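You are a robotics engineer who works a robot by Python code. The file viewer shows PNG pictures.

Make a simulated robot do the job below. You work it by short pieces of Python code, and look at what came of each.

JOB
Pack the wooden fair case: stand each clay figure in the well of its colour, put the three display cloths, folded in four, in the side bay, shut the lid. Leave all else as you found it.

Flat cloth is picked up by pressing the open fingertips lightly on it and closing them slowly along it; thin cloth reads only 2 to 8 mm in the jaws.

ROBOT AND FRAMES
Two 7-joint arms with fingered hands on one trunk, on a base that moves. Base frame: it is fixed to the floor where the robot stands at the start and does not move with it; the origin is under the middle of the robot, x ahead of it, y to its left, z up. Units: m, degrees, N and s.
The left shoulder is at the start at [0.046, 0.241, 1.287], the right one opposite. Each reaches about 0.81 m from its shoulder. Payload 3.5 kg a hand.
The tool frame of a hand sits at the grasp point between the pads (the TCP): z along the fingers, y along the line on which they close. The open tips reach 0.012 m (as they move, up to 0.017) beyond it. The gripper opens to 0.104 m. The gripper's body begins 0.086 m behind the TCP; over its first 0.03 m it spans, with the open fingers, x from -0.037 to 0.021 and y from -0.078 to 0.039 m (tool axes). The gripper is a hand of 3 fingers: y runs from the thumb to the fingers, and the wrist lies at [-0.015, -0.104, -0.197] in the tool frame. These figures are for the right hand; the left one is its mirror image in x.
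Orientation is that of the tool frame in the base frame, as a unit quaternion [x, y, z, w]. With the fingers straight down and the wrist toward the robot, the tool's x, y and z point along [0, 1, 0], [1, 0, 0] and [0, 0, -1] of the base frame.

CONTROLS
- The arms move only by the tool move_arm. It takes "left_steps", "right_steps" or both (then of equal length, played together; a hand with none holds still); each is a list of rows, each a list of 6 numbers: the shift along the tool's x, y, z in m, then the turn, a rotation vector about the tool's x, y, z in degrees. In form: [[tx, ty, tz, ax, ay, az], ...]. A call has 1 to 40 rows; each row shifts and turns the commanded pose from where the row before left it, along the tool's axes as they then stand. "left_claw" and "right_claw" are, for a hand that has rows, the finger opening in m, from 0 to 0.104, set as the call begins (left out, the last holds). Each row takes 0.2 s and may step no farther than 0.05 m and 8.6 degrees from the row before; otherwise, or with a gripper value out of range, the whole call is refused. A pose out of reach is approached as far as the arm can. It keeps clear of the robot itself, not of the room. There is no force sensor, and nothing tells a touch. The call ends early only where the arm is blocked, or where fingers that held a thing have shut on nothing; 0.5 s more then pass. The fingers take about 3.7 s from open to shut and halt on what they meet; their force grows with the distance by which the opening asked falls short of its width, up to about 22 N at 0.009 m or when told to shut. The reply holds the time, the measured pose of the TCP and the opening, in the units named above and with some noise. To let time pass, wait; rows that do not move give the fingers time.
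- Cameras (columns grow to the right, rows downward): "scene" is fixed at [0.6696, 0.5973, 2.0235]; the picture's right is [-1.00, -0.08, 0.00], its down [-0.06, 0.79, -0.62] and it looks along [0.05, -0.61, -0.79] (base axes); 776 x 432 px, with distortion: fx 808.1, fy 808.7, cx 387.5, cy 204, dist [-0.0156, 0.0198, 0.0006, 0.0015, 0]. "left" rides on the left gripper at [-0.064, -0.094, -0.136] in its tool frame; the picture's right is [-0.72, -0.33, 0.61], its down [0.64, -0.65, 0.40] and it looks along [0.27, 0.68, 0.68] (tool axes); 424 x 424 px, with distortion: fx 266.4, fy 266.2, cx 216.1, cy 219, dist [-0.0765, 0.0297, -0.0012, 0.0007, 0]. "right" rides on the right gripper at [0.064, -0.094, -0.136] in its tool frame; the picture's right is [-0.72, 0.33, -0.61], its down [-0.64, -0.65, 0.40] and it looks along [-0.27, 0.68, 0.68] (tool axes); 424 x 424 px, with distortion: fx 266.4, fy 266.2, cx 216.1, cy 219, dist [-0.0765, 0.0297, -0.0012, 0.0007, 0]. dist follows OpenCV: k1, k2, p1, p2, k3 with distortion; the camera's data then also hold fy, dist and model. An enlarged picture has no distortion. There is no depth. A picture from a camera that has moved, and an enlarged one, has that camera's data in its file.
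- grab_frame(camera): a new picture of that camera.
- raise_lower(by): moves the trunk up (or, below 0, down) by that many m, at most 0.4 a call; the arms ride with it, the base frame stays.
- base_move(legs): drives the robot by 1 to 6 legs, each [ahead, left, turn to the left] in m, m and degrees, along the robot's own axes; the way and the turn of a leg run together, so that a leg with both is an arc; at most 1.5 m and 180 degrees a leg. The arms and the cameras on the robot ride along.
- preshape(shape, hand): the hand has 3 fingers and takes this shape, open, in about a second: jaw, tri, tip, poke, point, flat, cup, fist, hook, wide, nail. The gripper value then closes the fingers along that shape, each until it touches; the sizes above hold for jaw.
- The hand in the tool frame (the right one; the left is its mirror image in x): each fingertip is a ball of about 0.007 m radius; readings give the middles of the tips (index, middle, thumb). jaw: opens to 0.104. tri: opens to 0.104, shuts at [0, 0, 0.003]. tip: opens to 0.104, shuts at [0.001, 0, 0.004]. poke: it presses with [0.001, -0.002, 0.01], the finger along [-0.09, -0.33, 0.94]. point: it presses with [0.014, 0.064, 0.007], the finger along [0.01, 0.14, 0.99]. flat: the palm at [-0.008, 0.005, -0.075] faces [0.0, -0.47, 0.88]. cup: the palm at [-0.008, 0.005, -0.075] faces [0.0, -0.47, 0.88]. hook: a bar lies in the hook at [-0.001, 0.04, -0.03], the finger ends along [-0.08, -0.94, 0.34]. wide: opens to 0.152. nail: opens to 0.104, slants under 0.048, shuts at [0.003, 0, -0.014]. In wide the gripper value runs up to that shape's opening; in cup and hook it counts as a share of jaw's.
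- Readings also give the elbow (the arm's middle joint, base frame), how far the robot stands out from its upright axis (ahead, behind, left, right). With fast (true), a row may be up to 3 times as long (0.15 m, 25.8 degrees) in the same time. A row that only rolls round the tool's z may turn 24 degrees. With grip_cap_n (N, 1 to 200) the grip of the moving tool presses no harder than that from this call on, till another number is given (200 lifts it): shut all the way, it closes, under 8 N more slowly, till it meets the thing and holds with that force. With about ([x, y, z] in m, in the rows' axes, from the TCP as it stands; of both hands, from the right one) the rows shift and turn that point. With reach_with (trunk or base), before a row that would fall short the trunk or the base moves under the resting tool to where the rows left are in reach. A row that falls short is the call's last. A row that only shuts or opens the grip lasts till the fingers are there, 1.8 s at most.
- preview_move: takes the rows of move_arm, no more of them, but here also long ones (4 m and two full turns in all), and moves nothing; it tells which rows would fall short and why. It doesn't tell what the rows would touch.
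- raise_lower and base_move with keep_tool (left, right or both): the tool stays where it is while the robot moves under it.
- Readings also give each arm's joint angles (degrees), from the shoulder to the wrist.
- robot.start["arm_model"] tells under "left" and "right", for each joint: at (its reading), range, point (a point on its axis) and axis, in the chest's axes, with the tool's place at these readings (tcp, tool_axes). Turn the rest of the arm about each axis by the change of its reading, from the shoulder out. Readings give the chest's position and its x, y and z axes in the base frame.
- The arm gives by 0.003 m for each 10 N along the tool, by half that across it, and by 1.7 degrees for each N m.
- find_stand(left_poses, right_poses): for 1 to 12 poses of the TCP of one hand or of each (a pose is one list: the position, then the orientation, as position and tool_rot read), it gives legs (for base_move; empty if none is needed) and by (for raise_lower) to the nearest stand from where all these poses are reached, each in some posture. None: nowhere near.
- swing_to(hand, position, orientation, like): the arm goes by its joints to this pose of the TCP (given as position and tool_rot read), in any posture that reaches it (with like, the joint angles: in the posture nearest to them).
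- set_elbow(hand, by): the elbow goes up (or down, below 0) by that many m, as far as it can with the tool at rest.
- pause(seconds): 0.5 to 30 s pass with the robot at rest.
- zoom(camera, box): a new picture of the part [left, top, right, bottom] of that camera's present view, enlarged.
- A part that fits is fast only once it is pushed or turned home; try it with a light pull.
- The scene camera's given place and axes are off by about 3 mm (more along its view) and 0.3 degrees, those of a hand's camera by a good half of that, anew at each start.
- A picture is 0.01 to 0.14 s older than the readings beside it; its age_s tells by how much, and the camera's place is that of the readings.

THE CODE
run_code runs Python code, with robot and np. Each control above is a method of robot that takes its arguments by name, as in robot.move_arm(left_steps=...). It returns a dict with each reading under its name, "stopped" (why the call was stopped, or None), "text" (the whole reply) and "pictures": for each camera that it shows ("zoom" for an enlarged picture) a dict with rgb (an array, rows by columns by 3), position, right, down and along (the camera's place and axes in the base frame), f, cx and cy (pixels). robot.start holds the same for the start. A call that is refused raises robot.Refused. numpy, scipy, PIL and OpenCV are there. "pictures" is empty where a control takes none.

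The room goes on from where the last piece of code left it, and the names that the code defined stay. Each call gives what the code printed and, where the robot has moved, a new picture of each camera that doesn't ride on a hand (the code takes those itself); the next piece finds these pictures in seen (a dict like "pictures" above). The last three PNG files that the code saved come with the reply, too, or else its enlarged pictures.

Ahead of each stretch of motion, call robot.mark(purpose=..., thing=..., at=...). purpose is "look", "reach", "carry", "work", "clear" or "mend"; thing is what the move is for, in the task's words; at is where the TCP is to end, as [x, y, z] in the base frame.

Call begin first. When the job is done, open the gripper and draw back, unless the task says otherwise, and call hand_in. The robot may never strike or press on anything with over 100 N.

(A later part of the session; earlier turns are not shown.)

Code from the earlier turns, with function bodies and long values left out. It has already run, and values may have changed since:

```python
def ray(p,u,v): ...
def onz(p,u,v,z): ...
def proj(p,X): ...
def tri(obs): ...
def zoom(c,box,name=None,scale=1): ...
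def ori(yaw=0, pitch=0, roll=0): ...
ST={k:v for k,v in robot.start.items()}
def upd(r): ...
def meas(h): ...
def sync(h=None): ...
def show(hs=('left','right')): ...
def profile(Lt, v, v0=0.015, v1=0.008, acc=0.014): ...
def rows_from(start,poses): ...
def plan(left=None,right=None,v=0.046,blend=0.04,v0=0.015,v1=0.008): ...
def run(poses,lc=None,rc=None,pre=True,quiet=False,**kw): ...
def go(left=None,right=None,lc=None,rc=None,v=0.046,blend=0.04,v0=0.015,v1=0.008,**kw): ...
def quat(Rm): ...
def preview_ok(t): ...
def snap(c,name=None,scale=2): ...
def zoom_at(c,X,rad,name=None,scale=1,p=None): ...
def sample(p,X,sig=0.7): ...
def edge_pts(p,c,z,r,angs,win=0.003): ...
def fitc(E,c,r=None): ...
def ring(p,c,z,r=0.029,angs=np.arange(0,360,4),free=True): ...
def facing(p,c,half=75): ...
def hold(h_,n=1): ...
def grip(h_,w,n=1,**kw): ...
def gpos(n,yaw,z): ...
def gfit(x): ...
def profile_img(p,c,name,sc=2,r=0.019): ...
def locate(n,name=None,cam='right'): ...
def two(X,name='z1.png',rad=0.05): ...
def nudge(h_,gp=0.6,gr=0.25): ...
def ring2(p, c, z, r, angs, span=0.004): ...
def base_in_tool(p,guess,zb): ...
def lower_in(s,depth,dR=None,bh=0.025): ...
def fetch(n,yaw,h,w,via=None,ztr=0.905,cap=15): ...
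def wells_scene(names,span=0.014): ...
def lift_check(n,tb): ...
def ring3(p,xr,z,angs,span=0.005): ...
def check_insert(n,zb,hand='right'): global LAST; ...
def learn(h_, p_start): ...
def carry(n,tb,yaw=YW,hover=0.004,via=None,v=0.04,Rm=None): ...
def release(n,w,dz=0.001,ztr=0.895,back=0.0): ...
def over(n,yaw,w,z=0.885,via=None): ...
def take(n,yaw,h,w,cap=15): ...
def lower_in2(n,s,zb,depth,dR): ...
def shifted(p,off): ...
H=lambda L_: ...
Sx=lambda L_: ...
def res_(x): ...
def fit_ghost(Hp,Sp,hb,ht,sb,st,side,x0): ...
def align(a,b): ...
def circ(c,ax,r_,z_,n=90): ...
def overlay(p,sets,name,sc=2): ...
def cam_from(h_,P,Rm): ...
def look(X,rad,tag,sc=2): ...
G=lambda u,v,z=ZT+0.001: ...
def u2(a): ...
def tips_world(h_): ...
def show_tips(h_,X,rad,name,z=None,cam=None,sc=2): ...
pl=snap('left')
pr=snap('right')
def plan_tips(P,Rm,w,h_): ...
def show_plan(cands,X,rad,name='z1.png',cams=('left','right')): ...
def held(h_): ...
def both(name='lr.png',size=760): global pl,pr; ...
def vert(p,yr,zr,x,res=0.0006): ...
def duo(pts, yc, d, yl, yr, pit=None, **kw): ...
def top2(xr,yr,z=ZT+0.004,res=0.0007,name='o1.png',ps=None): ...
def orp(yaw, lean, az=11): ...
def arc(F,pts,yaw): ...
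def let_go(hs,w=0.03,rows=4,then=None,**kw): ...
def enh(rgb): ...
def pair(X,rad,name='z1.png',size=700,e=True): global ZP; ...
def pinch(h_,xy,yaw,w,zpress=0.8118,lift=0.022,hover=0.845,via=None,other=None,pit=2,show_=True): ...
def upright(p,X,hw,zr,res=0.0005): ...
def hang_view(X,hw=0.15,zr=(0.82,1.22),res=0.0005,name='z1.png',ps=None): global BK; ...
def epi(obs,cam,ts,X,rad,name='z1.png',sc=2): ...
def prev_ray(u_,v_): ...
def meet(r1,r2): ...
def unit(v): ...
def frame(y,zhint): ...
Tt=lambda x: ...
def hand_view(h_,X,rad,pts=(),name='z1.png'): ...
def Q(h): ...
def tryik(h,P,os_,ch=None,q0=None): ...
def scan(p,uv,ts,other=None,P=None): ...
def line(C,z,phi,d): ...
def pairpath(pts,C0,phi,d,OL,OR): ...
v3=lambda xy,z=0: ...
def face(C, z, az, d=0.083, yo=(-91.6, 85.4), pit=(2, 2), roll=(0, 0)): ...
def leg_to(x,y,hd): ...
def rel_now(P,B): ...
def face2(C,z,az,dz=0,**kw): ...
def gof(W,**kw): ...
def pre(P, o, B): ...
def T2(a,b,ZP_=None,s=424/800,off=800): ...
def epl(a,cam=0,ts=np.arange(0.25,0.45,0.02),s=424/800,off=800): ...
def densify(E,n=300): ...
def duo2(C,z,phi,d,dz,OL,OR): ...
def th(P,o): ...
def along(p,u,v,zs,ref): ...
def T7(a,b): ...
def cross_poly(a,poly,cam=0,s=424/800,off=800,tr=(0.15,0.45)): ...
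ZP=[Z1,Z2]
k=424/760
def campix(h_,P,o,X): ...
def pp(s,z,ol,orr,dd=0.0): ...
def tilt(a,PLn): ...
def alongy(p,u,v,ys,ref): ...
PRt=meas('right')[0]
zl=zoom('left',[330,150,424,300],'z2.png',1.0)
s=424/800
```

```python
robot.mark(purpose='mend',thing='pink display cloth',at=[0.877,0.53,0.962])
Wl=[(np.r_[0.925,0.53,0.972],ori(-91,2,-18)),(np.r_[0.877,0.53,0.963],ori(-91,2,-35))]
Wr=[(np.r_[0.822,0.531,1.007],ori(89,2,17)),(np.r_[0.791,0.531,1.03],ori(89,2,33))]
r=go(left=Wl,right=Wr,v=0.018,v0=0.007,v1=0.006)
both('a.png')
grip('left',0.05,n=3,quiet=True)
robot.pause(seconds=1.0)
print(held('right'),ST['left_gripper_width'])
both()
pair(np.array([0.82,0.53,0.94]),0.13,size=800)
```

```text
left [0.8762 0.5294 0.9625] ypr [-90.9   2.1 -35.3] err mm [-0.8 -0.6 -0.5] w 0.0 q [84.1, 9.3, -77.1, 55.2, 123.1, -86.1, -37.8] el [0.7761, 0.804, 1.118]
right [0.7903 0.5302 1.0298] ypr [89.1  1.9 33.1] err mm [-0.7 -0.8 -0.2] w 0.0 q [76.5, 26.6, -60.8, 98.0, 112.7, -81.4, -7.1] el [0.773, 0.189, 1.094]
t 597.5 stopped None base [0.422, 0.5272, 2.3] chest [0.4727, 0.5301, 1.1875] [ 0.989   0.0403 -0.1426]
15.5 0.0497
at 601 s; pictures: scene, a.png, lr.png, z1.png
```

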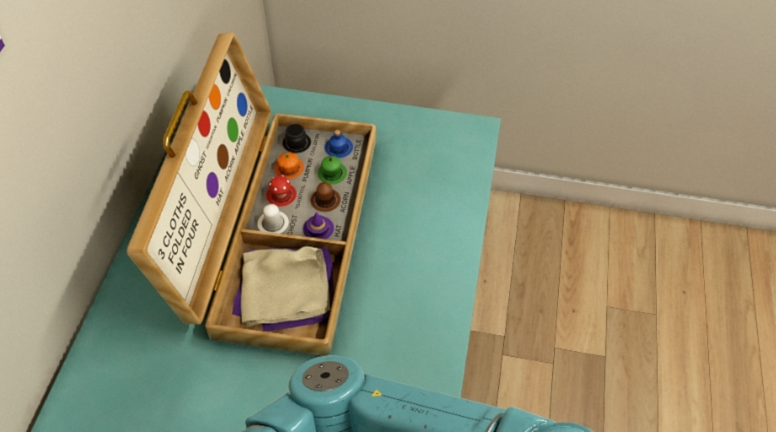

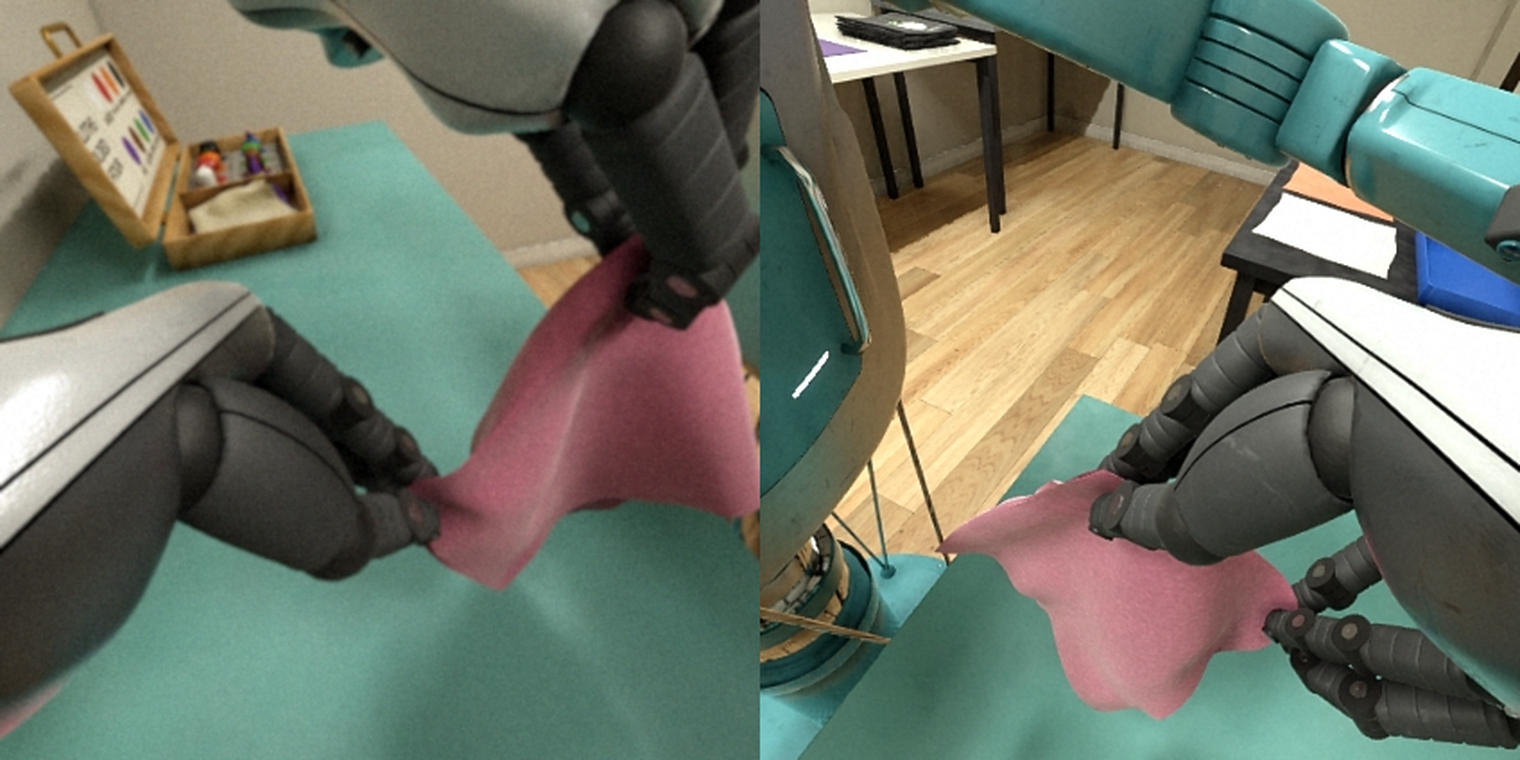

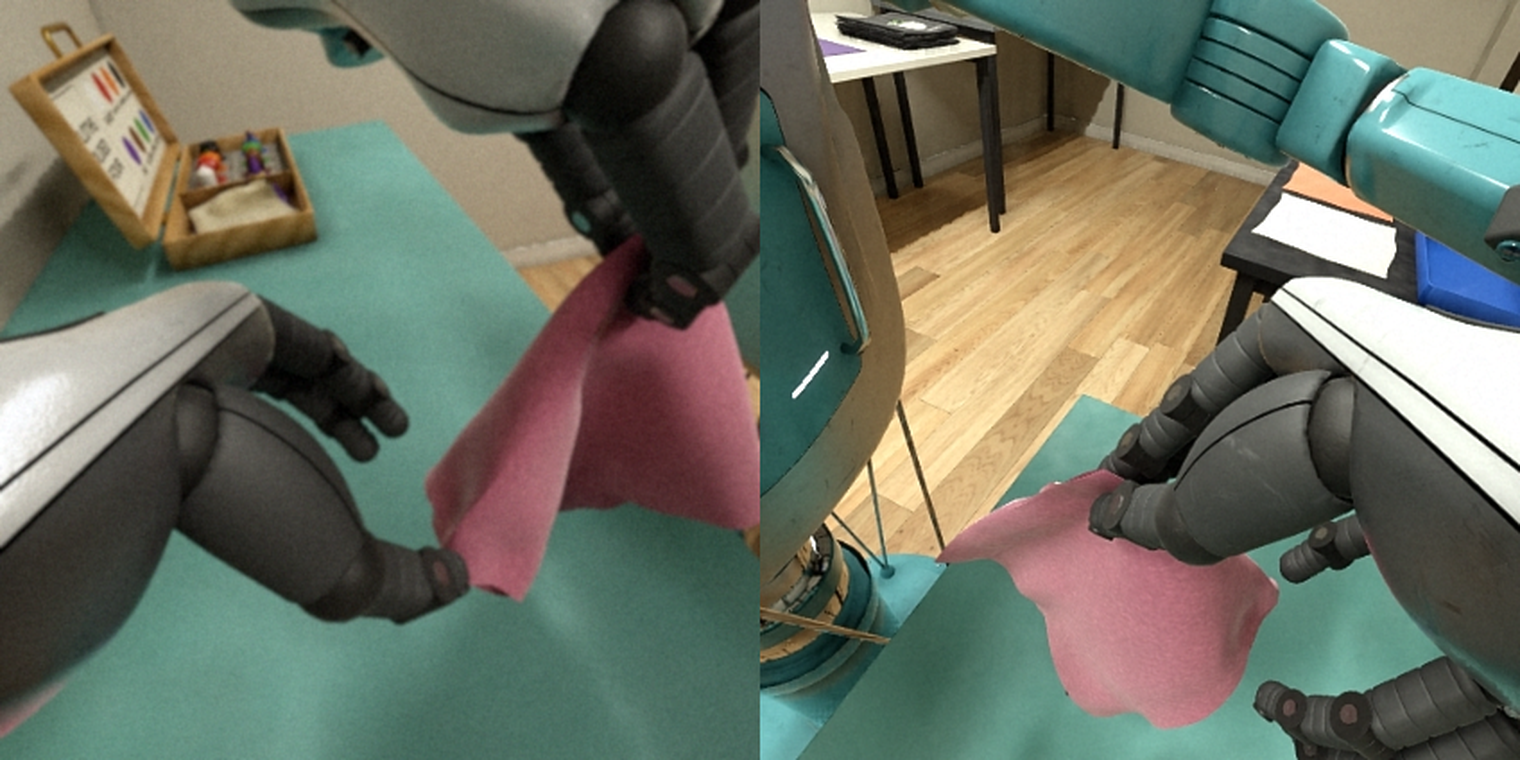

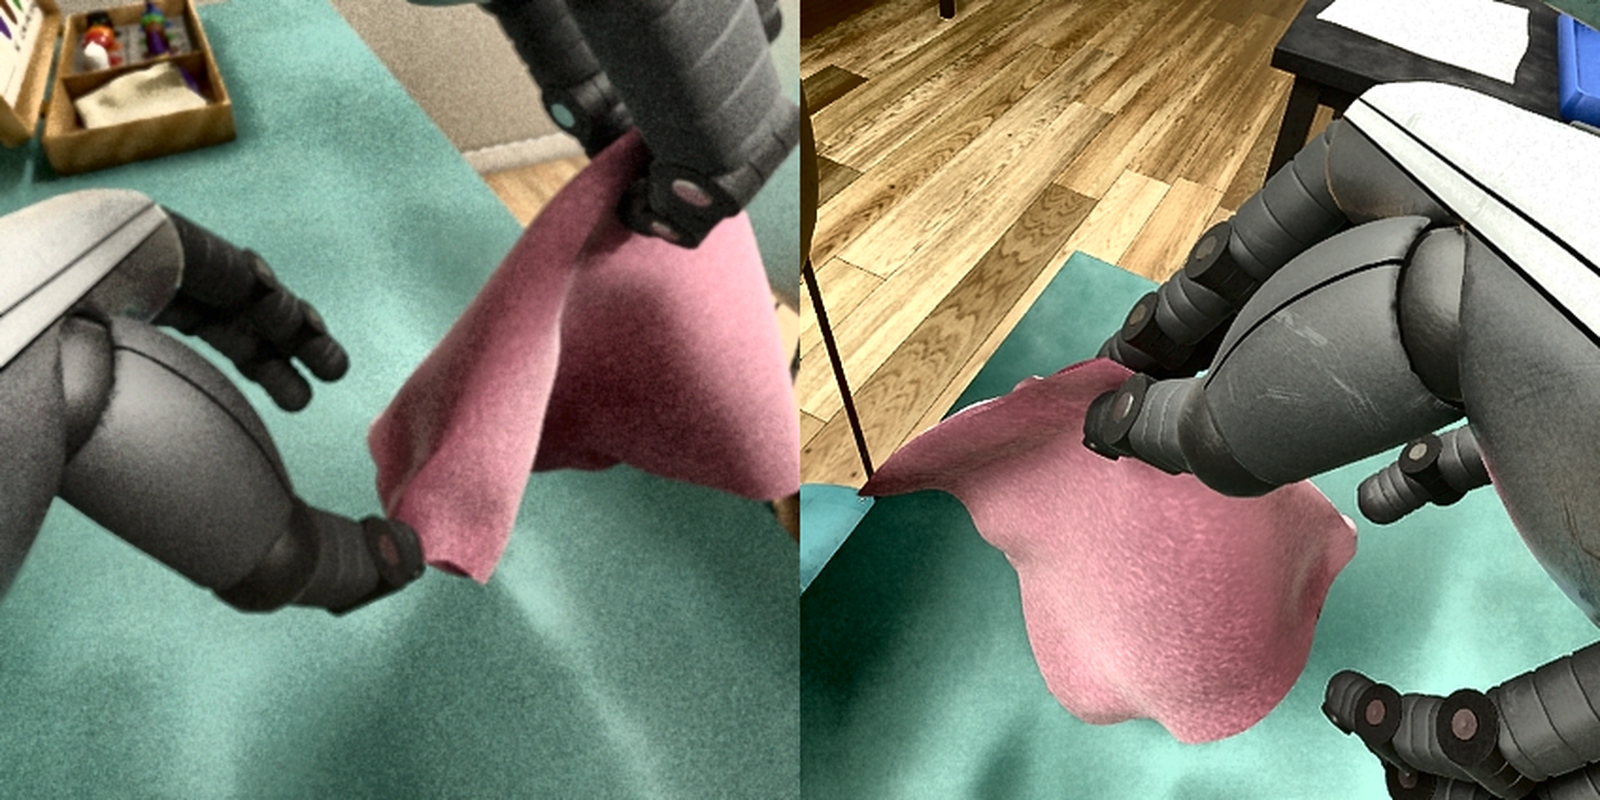

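```python
pair(np.array([0.86,0.525,0.945]),0.06,size=800)
print(ZP[0]['position'],ZP[1]['position'],tips_world('left'))
```

```text
[0.9016 0.6284 1.1087] [0.8065 0.4314 1.1753] [[0.869  0.4979 0.9636]
 [0.8833 0.4969 0.9537]
 [0.8751 0.5623 0.9586]]
at 601 s; pictures: z1.png
```

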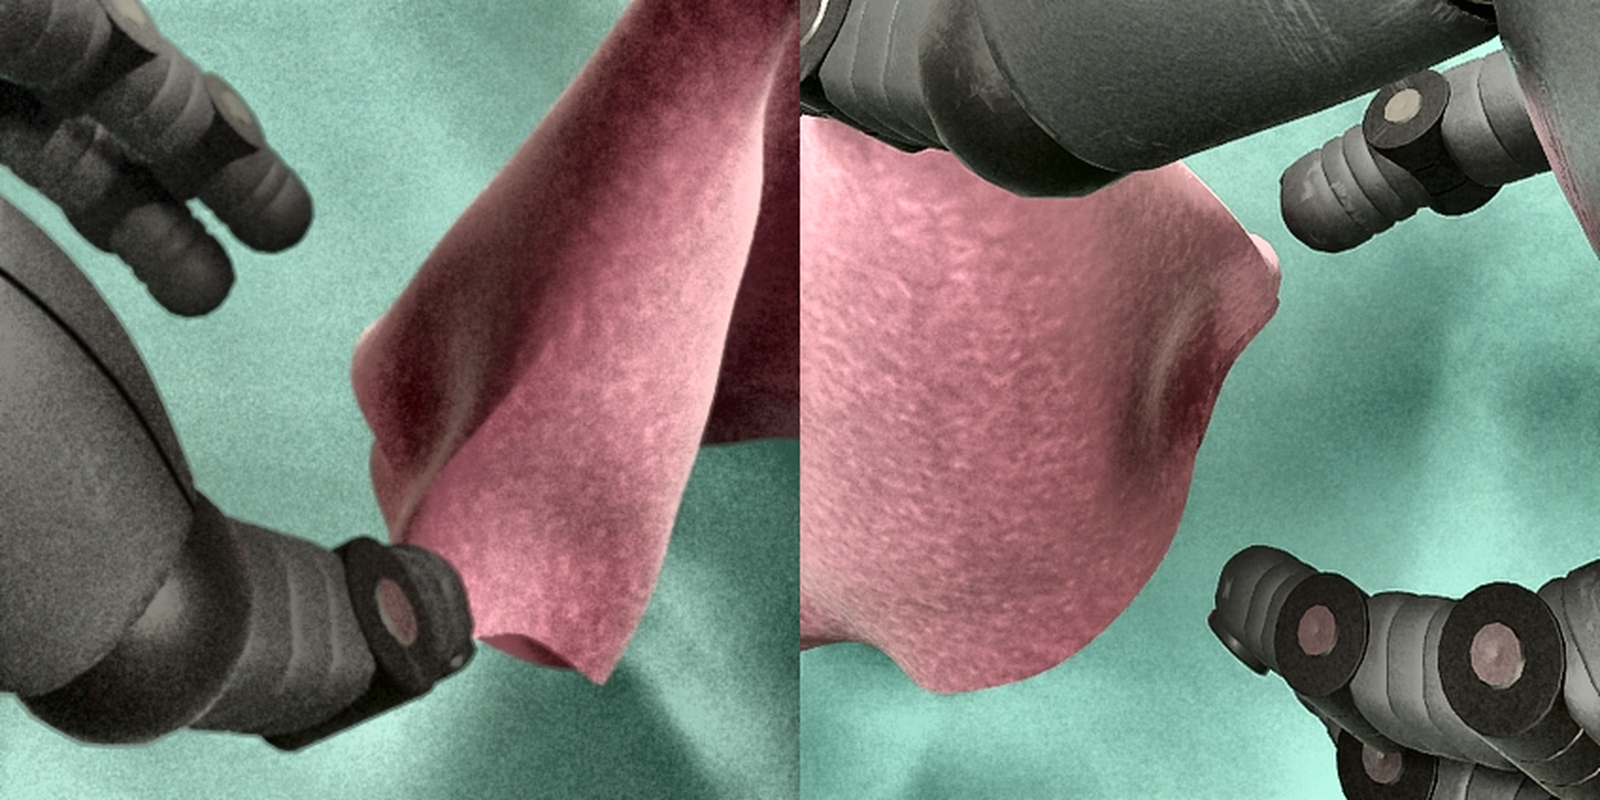

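```python
A_=T2((353,368),(1279,275)); print('apex',A_)
Er=[(1279,275),(1250,235),(1220,195),(1180,160)]
for a in [(375,322),(420,265),(470,205),(530,135)]: print('ridge',a,cross_poly(a,Er,tr=(0.1,0.35)))
Em=[(1279,275),(1275,310),(1225,372),(1195,450),(1170,545),(1130,605),(1080,650),(1000,685),(930,690)]
for a in [(375,440),(372,480),(385,520)]: print('edge',a,cross_poly(a,Em,tr=(0.1,0.4)))
PRt=meas('right')[0]
print('+y open corner'); along(ZP[0],603*s,684*s,(0.91,0.89,0.87,0.85,0.83),A_[0])
print('   from right pinch',[round(np.linalg.norm(onz(ZP[0],603*s,684*s,z)-PRt),3) for z in (0.91,0.89,0.87,0.85,0.83)])
print('-y open corner'); along(ZP[1],(930-800)*s,690*s,(0.89,0.87,0.85,0.83),A_[0])
print('   from right pinch',[round(np.linalg.norm(onz(ZP[1],130*s,690*s,z)-PRt),3) for z in (0.89,0.87,0.85,0.83)])
print('-y lobe'); along(pr,(1100-760)*k,716*k,(0.89,0.87,0.85),PRt)
print('-y tube end'); along(pr,(938-760)*k,563*k,(0.93,0.91,0.89),PRt)
print('+y tube lobe'); along(pl,748*k,528*k,(0.93,0.91,0.89),PRt)
```

```text
apex (array([0.8669, 0.5386, 0.9731]), [0.0043, 0.0043])
ridge (375, 322) []
ridge (420, 265) [([0.8597, 0.5334, 0.985], [1280.0, 277.0])]
ridge (470, 205) [([0.8528, 0.5332, 0.9931], [1250.0, 238.0])]
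ridge (530, 135) [([0.8452, 0.5333, 1.0022], [1217.0, 190.0])]
edge (375, 440) [([0.8629, 0.5222, 0.9299], [1186.0, 483.0]), ([0.8554, 0.5014, 0.8948], [1071.0, 653.0])]
edge (372, 480) [([0.8647, 0.5246, 0.9223], [1186.0, 485.0]), ([0.8574, 0.5039, 0.8853], [1074.0, 653.0])]
edge (385, 520) [([0.8658, 0.5327, 0.9235], [1200.0, 437.0]), ([0.8551, 0.5042, 0.8684], [1043.0, 667.0])]
+y open corner
   [0.843 0.563 0.91 ] dist 0.072
   [0.837 0.557 0.89 ] dist 0.09
   [0.831 0.55  0.87 ] dist 0.11
   [0.825 0.544 0.85 ] dist 0.13
   [0.819 0.537 0.83 ] dist 0.151
   from right pinch [np.float64(0.135), np.float64(0.15), np.float64(0.166), np.float64(0.184), np.float64(0.202)]
-y open corner
   [0.834 0.489 0.89 ] dist 0.102
   [0.835 0.494 0.87 ] dist 0.117
   [0.837 0.498 0.85 ] dist 0.133
   [0.839 0.502 0.83 ] dist 0.15
   from right pinch [np.float64(0.152), np.float64(0.17), np.float64(0.189), np.float64(0.208)]
-y lobe
   [0.803 0.485 0.89 ] dist 0.147
   [0.803 0.489 0.87 ] dist 0.165
   [0.803 0.492 0.85 ] dist 0.184
-y tube end
   [0.7   0.514 0.93 ] dist 0.135
   [0.691 0.521 0.91 ] dist 0.156
   [0.682 0.527 0.89 ] dist 0.176
+y tube lobe
   [0.751 0.579 0.93 ] dist 0.118
   [0.734 0.574 0.91 ] dist 0.139
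   [0.717 0.568 0.89 ] dist 0.162
at 601 s; pictures: none, as the robot has not moved
```

```python
OLg=ori(-91,-12,-38); PLg=np.array([0.853,0.526,0.953])
tryik('left',PLg,[OLg])
r=go(left=[(PLg,OLg)],v=0.008,v0=0.005,v1=0.004,lc=0.058)
pair(np.array([0.85,0.525,0.945]),0.07,size=700,name='z2.png')
```

```text
l [0.853 0.526 0.953] [-91. -12. -38.] [ 92.   1. -94.  48. 131. -91. -40.] e 0.0 m 24 el [0.78 0.76 1.15]
left [0.853  0.5255 0.9527] ypr [-91.  -11.8 -38.2] err mm [ 0.  -0.5 -0.3] w 0.0571 q [86.6, 0.8, -81.7, 48.1, 120.1, -95.3, -36.5] el [0.78, 0.759, 1.128]
t 603.8 stopped None base [0.422, 0.5272, 2.3] chest [0.4726, 0.53, 1.1875] [ 0.989   0.0403 -0.1426]
at 604 s; pictures: scene, z2.png
```

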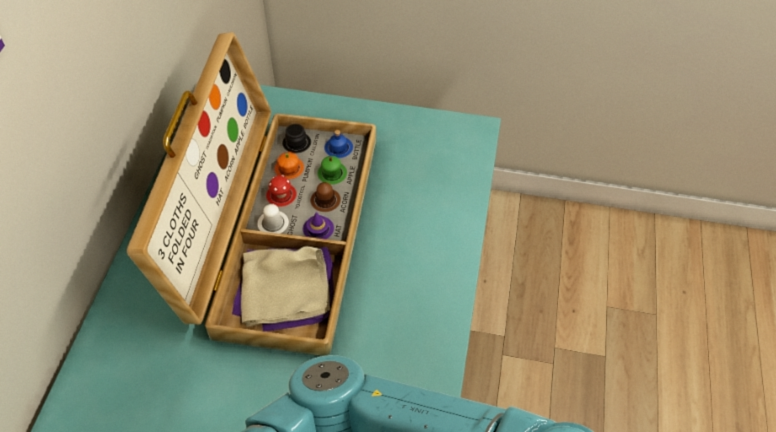

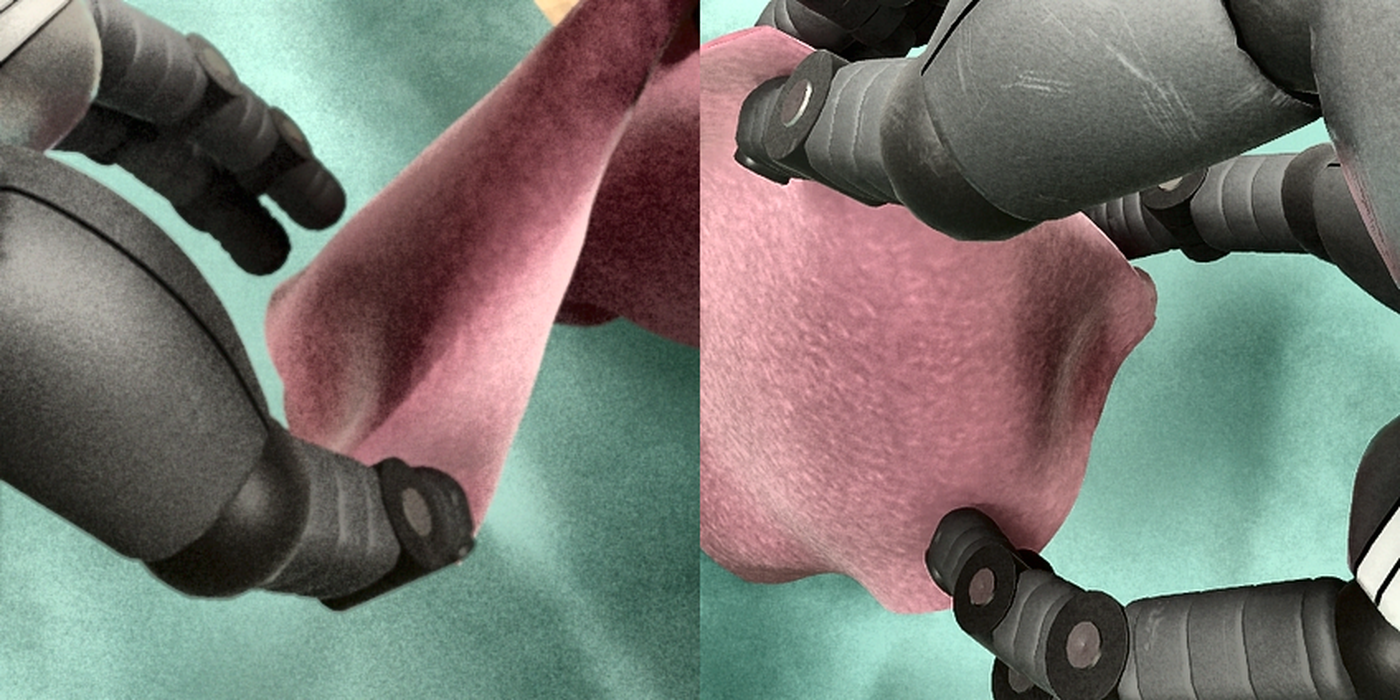

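```python
grip('left',0.0,grip_cap_n=22,quiet=True)
if ST['left_gripper_width']>0.012: grip('left',0.0,quiet=True)
print(held('left'),held('right'))
both('a.png')
dd=np.linalg.norm(meas('left')[0]-meas('right')[0]); print(dd)
robot.mark(purpose='carry',thing='pink display cloth',at=[0.95,0.53,0.98])
Wl=[(np.r_[0.905,0.528,0.966],ori(-91,-5,-19)),(np.r_[0.95,0.53,0.976],ori(-91,2,0))]
Wr=[(np.r_[0.816,0.531,1.007],ori(89,2,16)),(np.r_[0.85,0.531,0.98],ori(89,2,0))]
r=go(left=Wl,right=Wr,v=0.016,v0=0.006,v1=0.006)
robot.pause(seconds=0.6)
print(held('left'),held('right'))
both()
pair(np.array([0.90,0.53,0.91]),0.12)
```

```text
15.4 15.5
0.0989462985664447
left [0.9498 0.5298 0.9761] ypr [-91.    1.8  -0.2] err mm [-0.2 -0.2  0.1] w 0.0 q [90.4, 16.6, -79.7, 72.3, 106.1, -65.6, -43.2] el [0.775, 0.842, 1.149]
right [0.8498 0.5303 0.9797] ypr [89.2  2.1  0. ] err mm [-0.2 -0.7 -0.3] w 0.0 q [76.7, 31.0, -65.8, 109.3, 86.0, -69.6, -15.0] el [0.765, 0.168, 1.096]
t 610.8 stopped None base [0.422, 0.5272, 2.3] chest [0.4729, 0.5301, 1.1871] [ 0.9889  0.0403 -0.143 ]
15.4 15.5
at 612 s; pictures: scene, a.png, lr.png, z1.png
```

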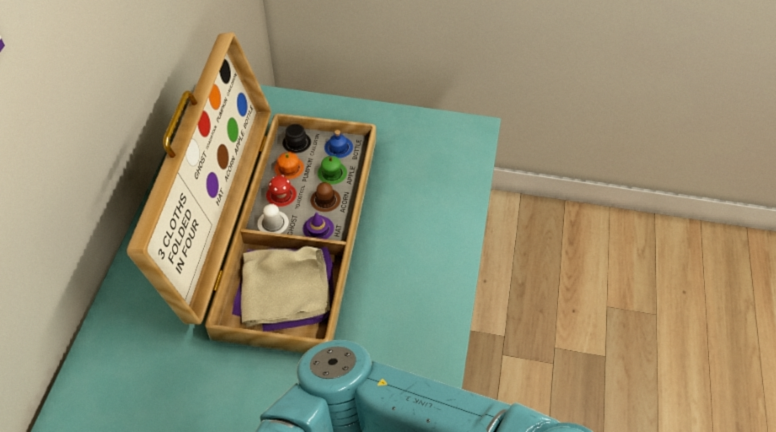

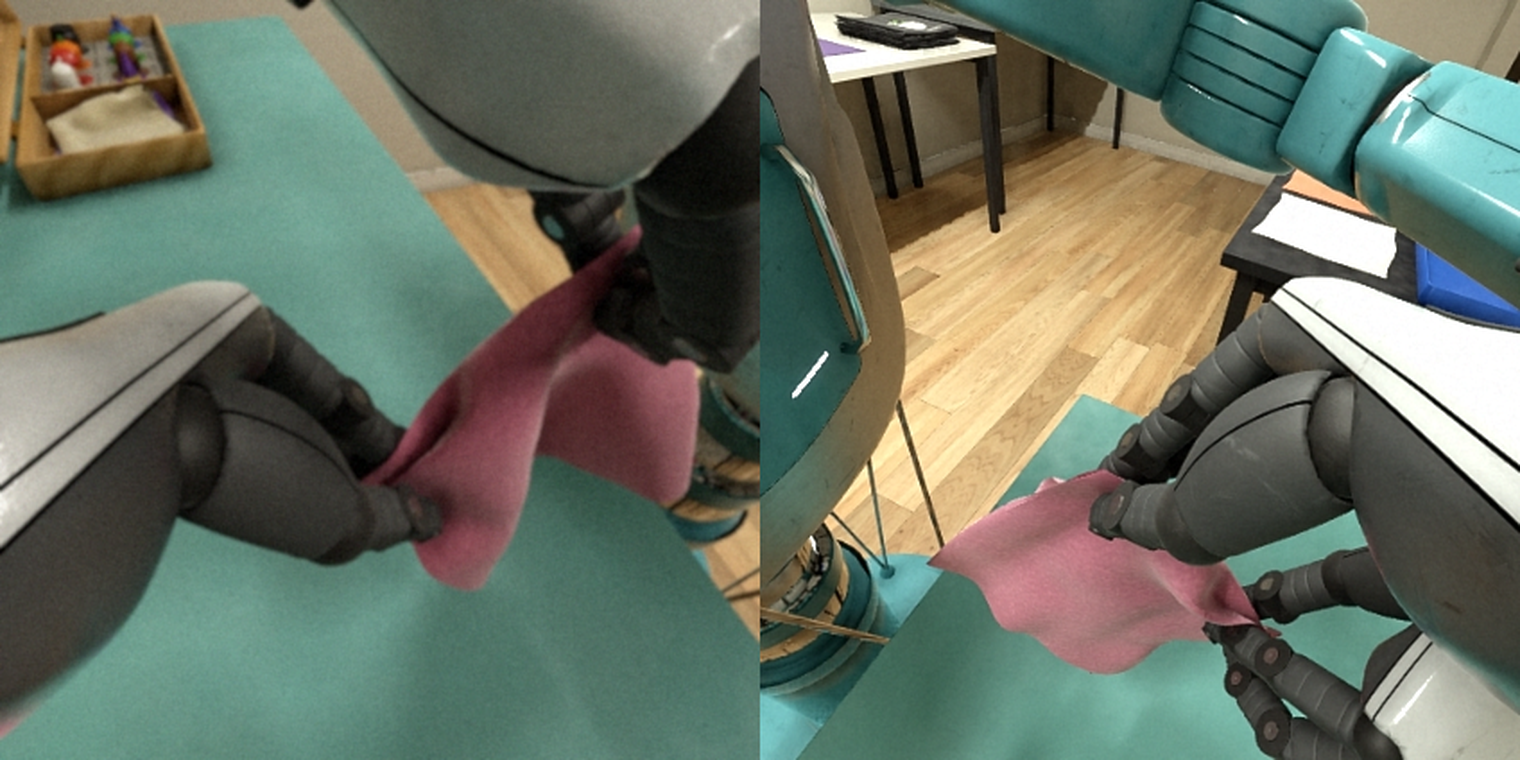

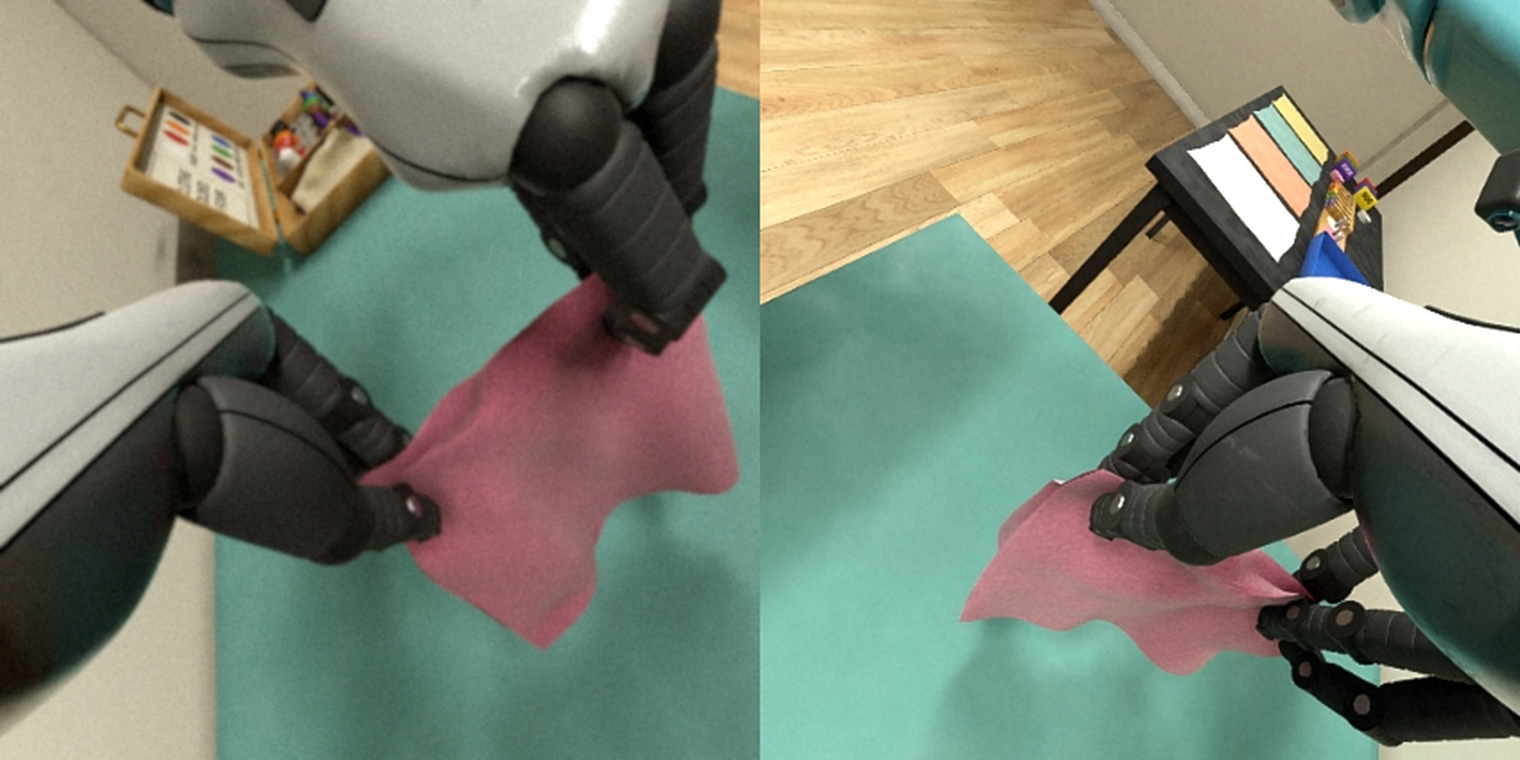

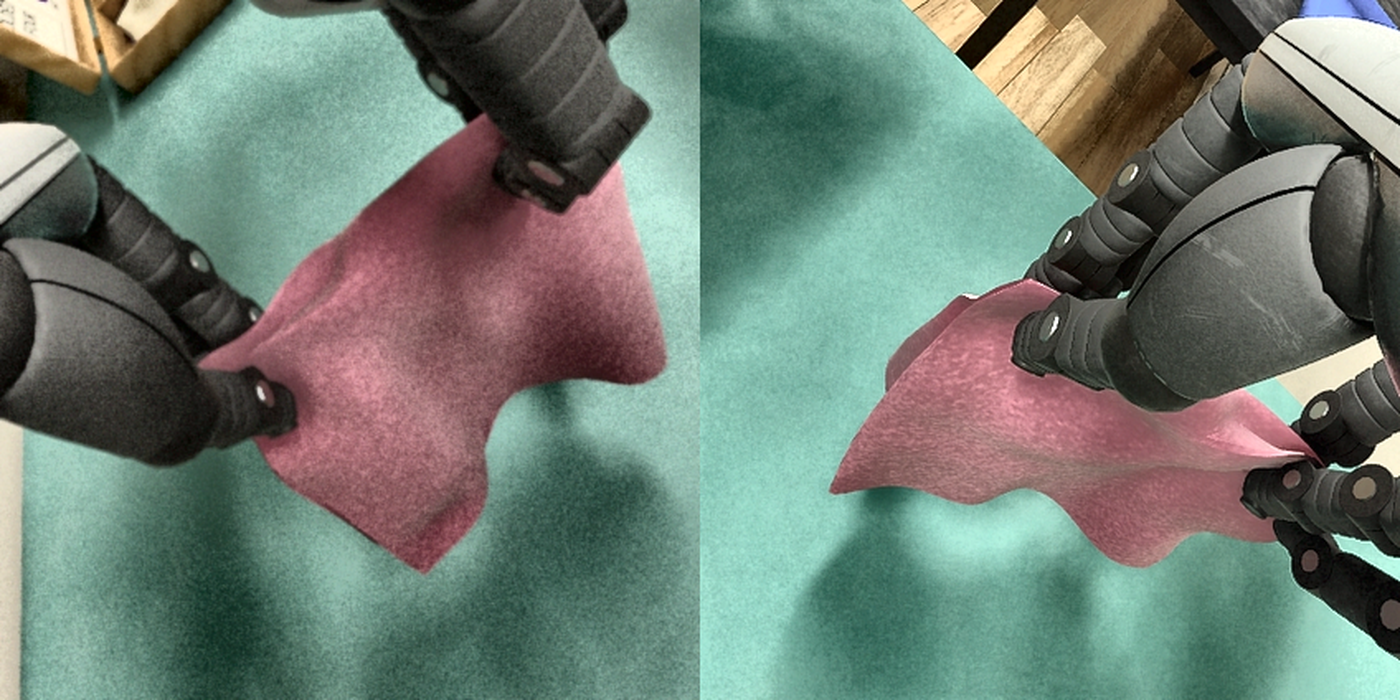

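```python
PRt=meas('right')[0]; PLt=meas('left')[0]
print('+y open corner'); along(pl,546*k,651*k,(0.865,0.85,0.835),PLt)
print('+y tube end'); along(pl,738*k,480*k,(0.875,0.86,0.845),PRt)
print('-y tube end'); along(pr,(961-760)*k,621*k,(0.875,0.86,0.845),PRt)
print('other tube (right cam)'); along(pr,(999-760)*k,548*k,(0.875,0.86,0.845),PRt)
print('-y lobe2'); along(pr,(1182-760)*k,675*k,(0.875,0.86,0.845),PLt)
print(tri([(pl,738*k,480*k),(pr,(999-760)*k,540*k)]))
```

```text
+y open corner
   [0.97  0.573 0.865] dist 0.121
   [0.975 0.57  0.85 ] dist 0.135
   [0.98  0.567 0.835] dist 0.149
+y tube end
   [0.855 0.562 0.875] dist 0.109
   [0.853 0.557 0.86 ] dist 0.123
   [0.851 0.553 0.845] dist 0.137
-y tube end
   [0.847 0.489 0.875] dist 0.112
   [0.851 0.493 0.86 ] dist 0.125
   [0.855 0.497 0.845] dist 0.139
other tube (right cam)
   [0.845 0.527 0.875] dist 0.105
   [0.849 0.533 0.86 ] dist 0.12
   [0.853 0.539 0.845] dist 0.135
-y lobe2
   [0.979 0.524 0.875] dist 0.106
   [0.992 0.53  0.86 ] dist 0.124
   [1.004 0.535 0.845] dist 0.142
(array([0.8516, 0.5487, 0.8345]), [0.0023, 0.0023])
at 612 s; pictures: none, as the robot has not moved
```

```python
KW=dict(d=0.1,yo=(-89,90))
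Bc=np.array([0.39,-0.065,-5.0])
Cn=rel_now((0.904,-0.066),Bc); print(Cn)
dh=ST['robot x, y, heading'][2]-Bc[2]
robot.mark(purpose='carry',thing='pink display cloth',at=[0.954,-0.07,0.945])
r=gof([face2(Cn,0.945,-4+dh,dz=-0.003,**KW)],v=0.016)
leg=leg_to(*Bc); print(leg)
r=upd(robot.base_move(legs=[leg])); sync(); show(('left','right')); print(held('left'),held('right'))
both()
z=zoom('scene',[190,200,370,380],'z1.png',1.2)
```

```text
[0.932  0.5915]
left [0.9816 0.5951 0.9428] ypr [-85.8   2.1   0.2] err mm [-0.3  0.7 -0.7] w 0.0 q [86.1, 22.7, -77.9, 68.7, 105.5, -65.1, -49.5] el [0.763, 0.873, 1.129]
right [0.8823 0.588  0.9465] ypr [93.3  2.  -0.5] err mm [ 0.3 -0.6  0. ] w 0.0 q [76.2, 18.6, -68.8, 92.3, 84.6, -67.9, -25.0] el [0.782, 0.231, 1.084]
t 613.1 stopped None base [0.422, 0.5272, 2.3] chest [0.4729, 0.5302, 1.1871] [ 0.9889  0.0403 -0.1431]
held 15.4 15.5
[-0.01805123200419727, -0.5931906751273208, -7.3]
left [ 0.9465 -0.0786  0.943 ] ypr [-94.5   1.9   0.2] err mm [0. 0. 0.] w 0.0 q [86.2, 22.7, -77.9, 68.8, 105.4, -65.1, -49.3] el [0.773, 0.231, 1.13]
right [ 0.8472 -0.0701  0.9464] ypr [84.6  2.1 -0.4] err mm [0. 0. 0.] w 0.0 q [76.2, 18.6, -68.8, 92.4, 84.7, -67.8, -25.0] el [0.694, -0.407, 1.083]
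t 616.4 stopped None base [0.3872, -0.0597, -6.5] chest [0.4341, -0.0654, 1.187] [ 0.9836 -0.1099 -0.1432]
15.4 15.5
at 617 s; pictures: scene, lr.png, z1.png
```

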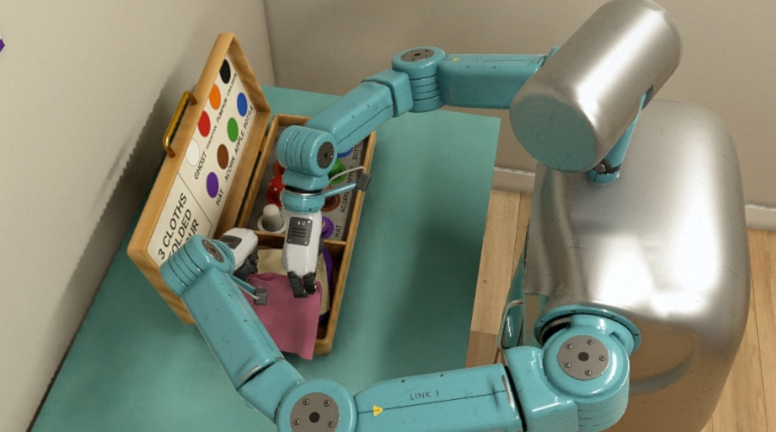

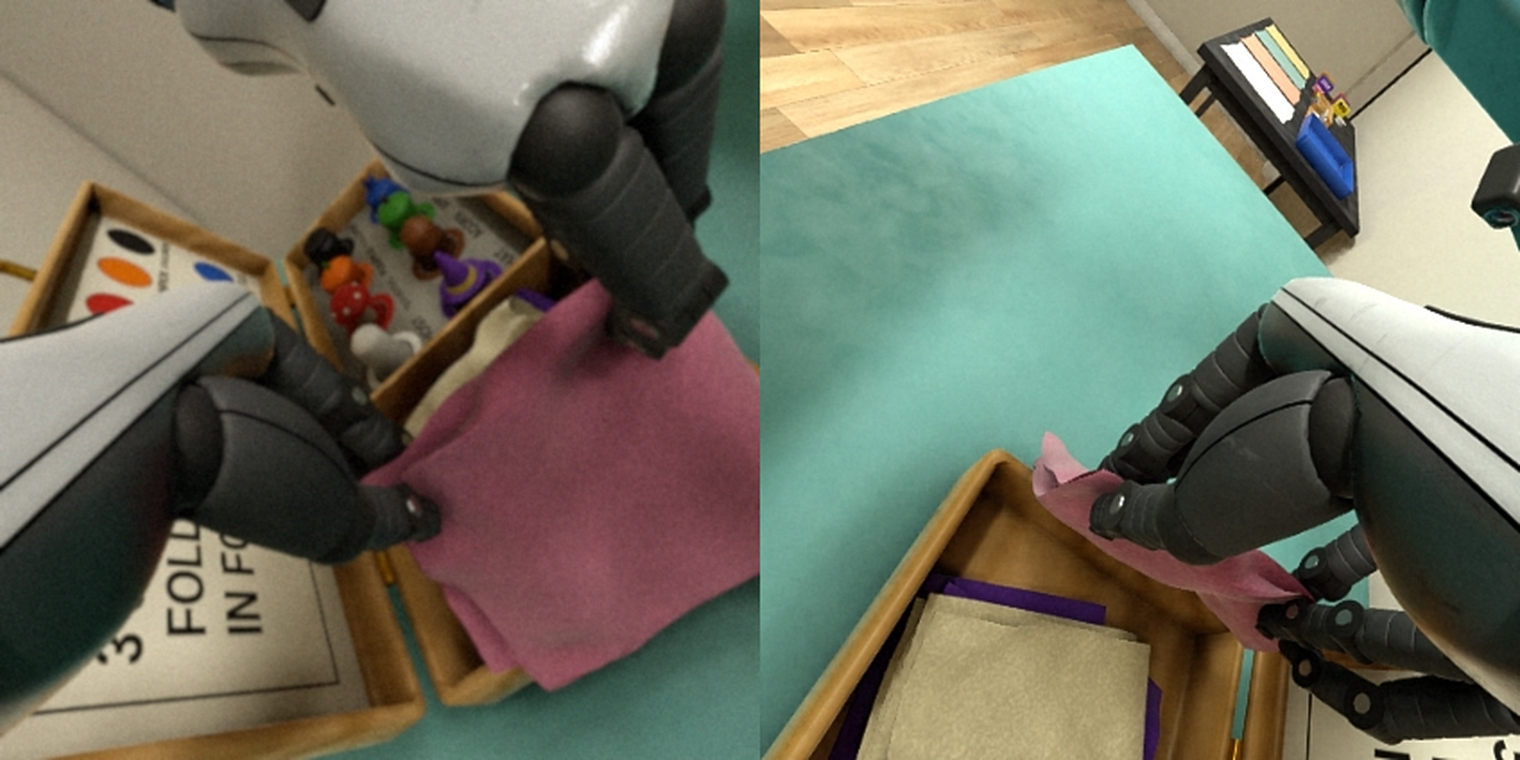

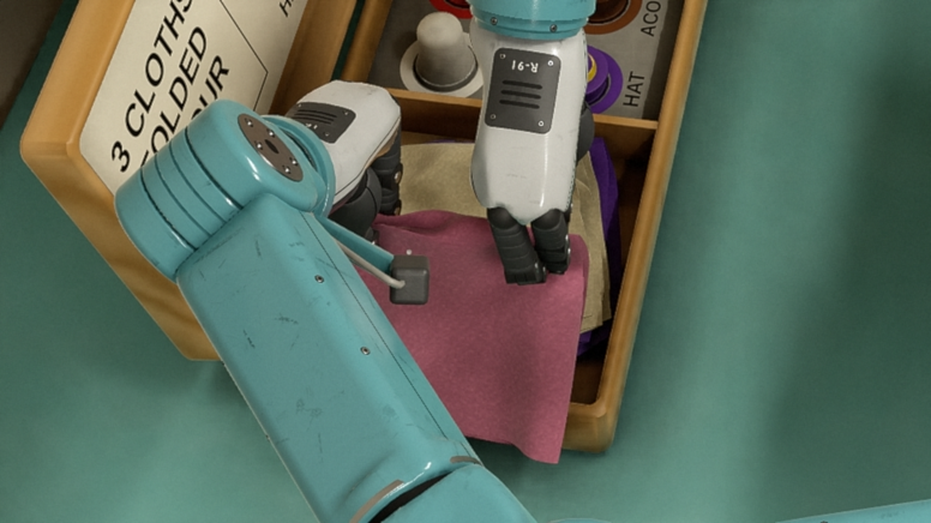

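```python
robot.mark(purpose='carry',thing='pink display cloth',at=[0.948,-0.16,0.872])
r=gof([face2((0.899,-0.108),0.916,-4,dz=-0.003,**KW),face2((0.899,-0.138),0.89,-4,dz=-0.003,**KW),face2((0.898,-0.158),0.874,-4,dz=-0.003,**KW)],v=0.012,v0=0.006,v1=0.005,blend=0.02)
both()
z=zoom('scene',[190,200,370,380],'z1.png',1.2)
pair(np.array([0.91,-0.08,0.85]),0.11,name='z2.png')
```

```text
left [ 0.9478 -0.1596  0.8717] ypr [-93.2   1.9   0.1] err mm [-0.1  1.9 -0.8] w 0.0 q [80.4, 6.0, -79.0, 50.3, 100.9, -58.8, -53.2] el [0.769, 0.145, 1.097]
right [ 0.8485 -0.1527  0.876 ] ypr [85.9  2.  -0. ] err mm [0.4 1.8 0.5] w 0.0 q [67.2, 29.7, -67.3, 91.7, 88.1, -65.5, -41.2] el [0.653, -0.457, 1.052]
t 619.3 stopped None base [0.3838, -0.0568, -6.3] chest [0.4341, -0.0634, 1.1871] [ 0.9836 -0.1098 -0.143 ]
held 15.4 15.5
at 619 s; pictures: scene, lr.png, z1.png, z2.png
```

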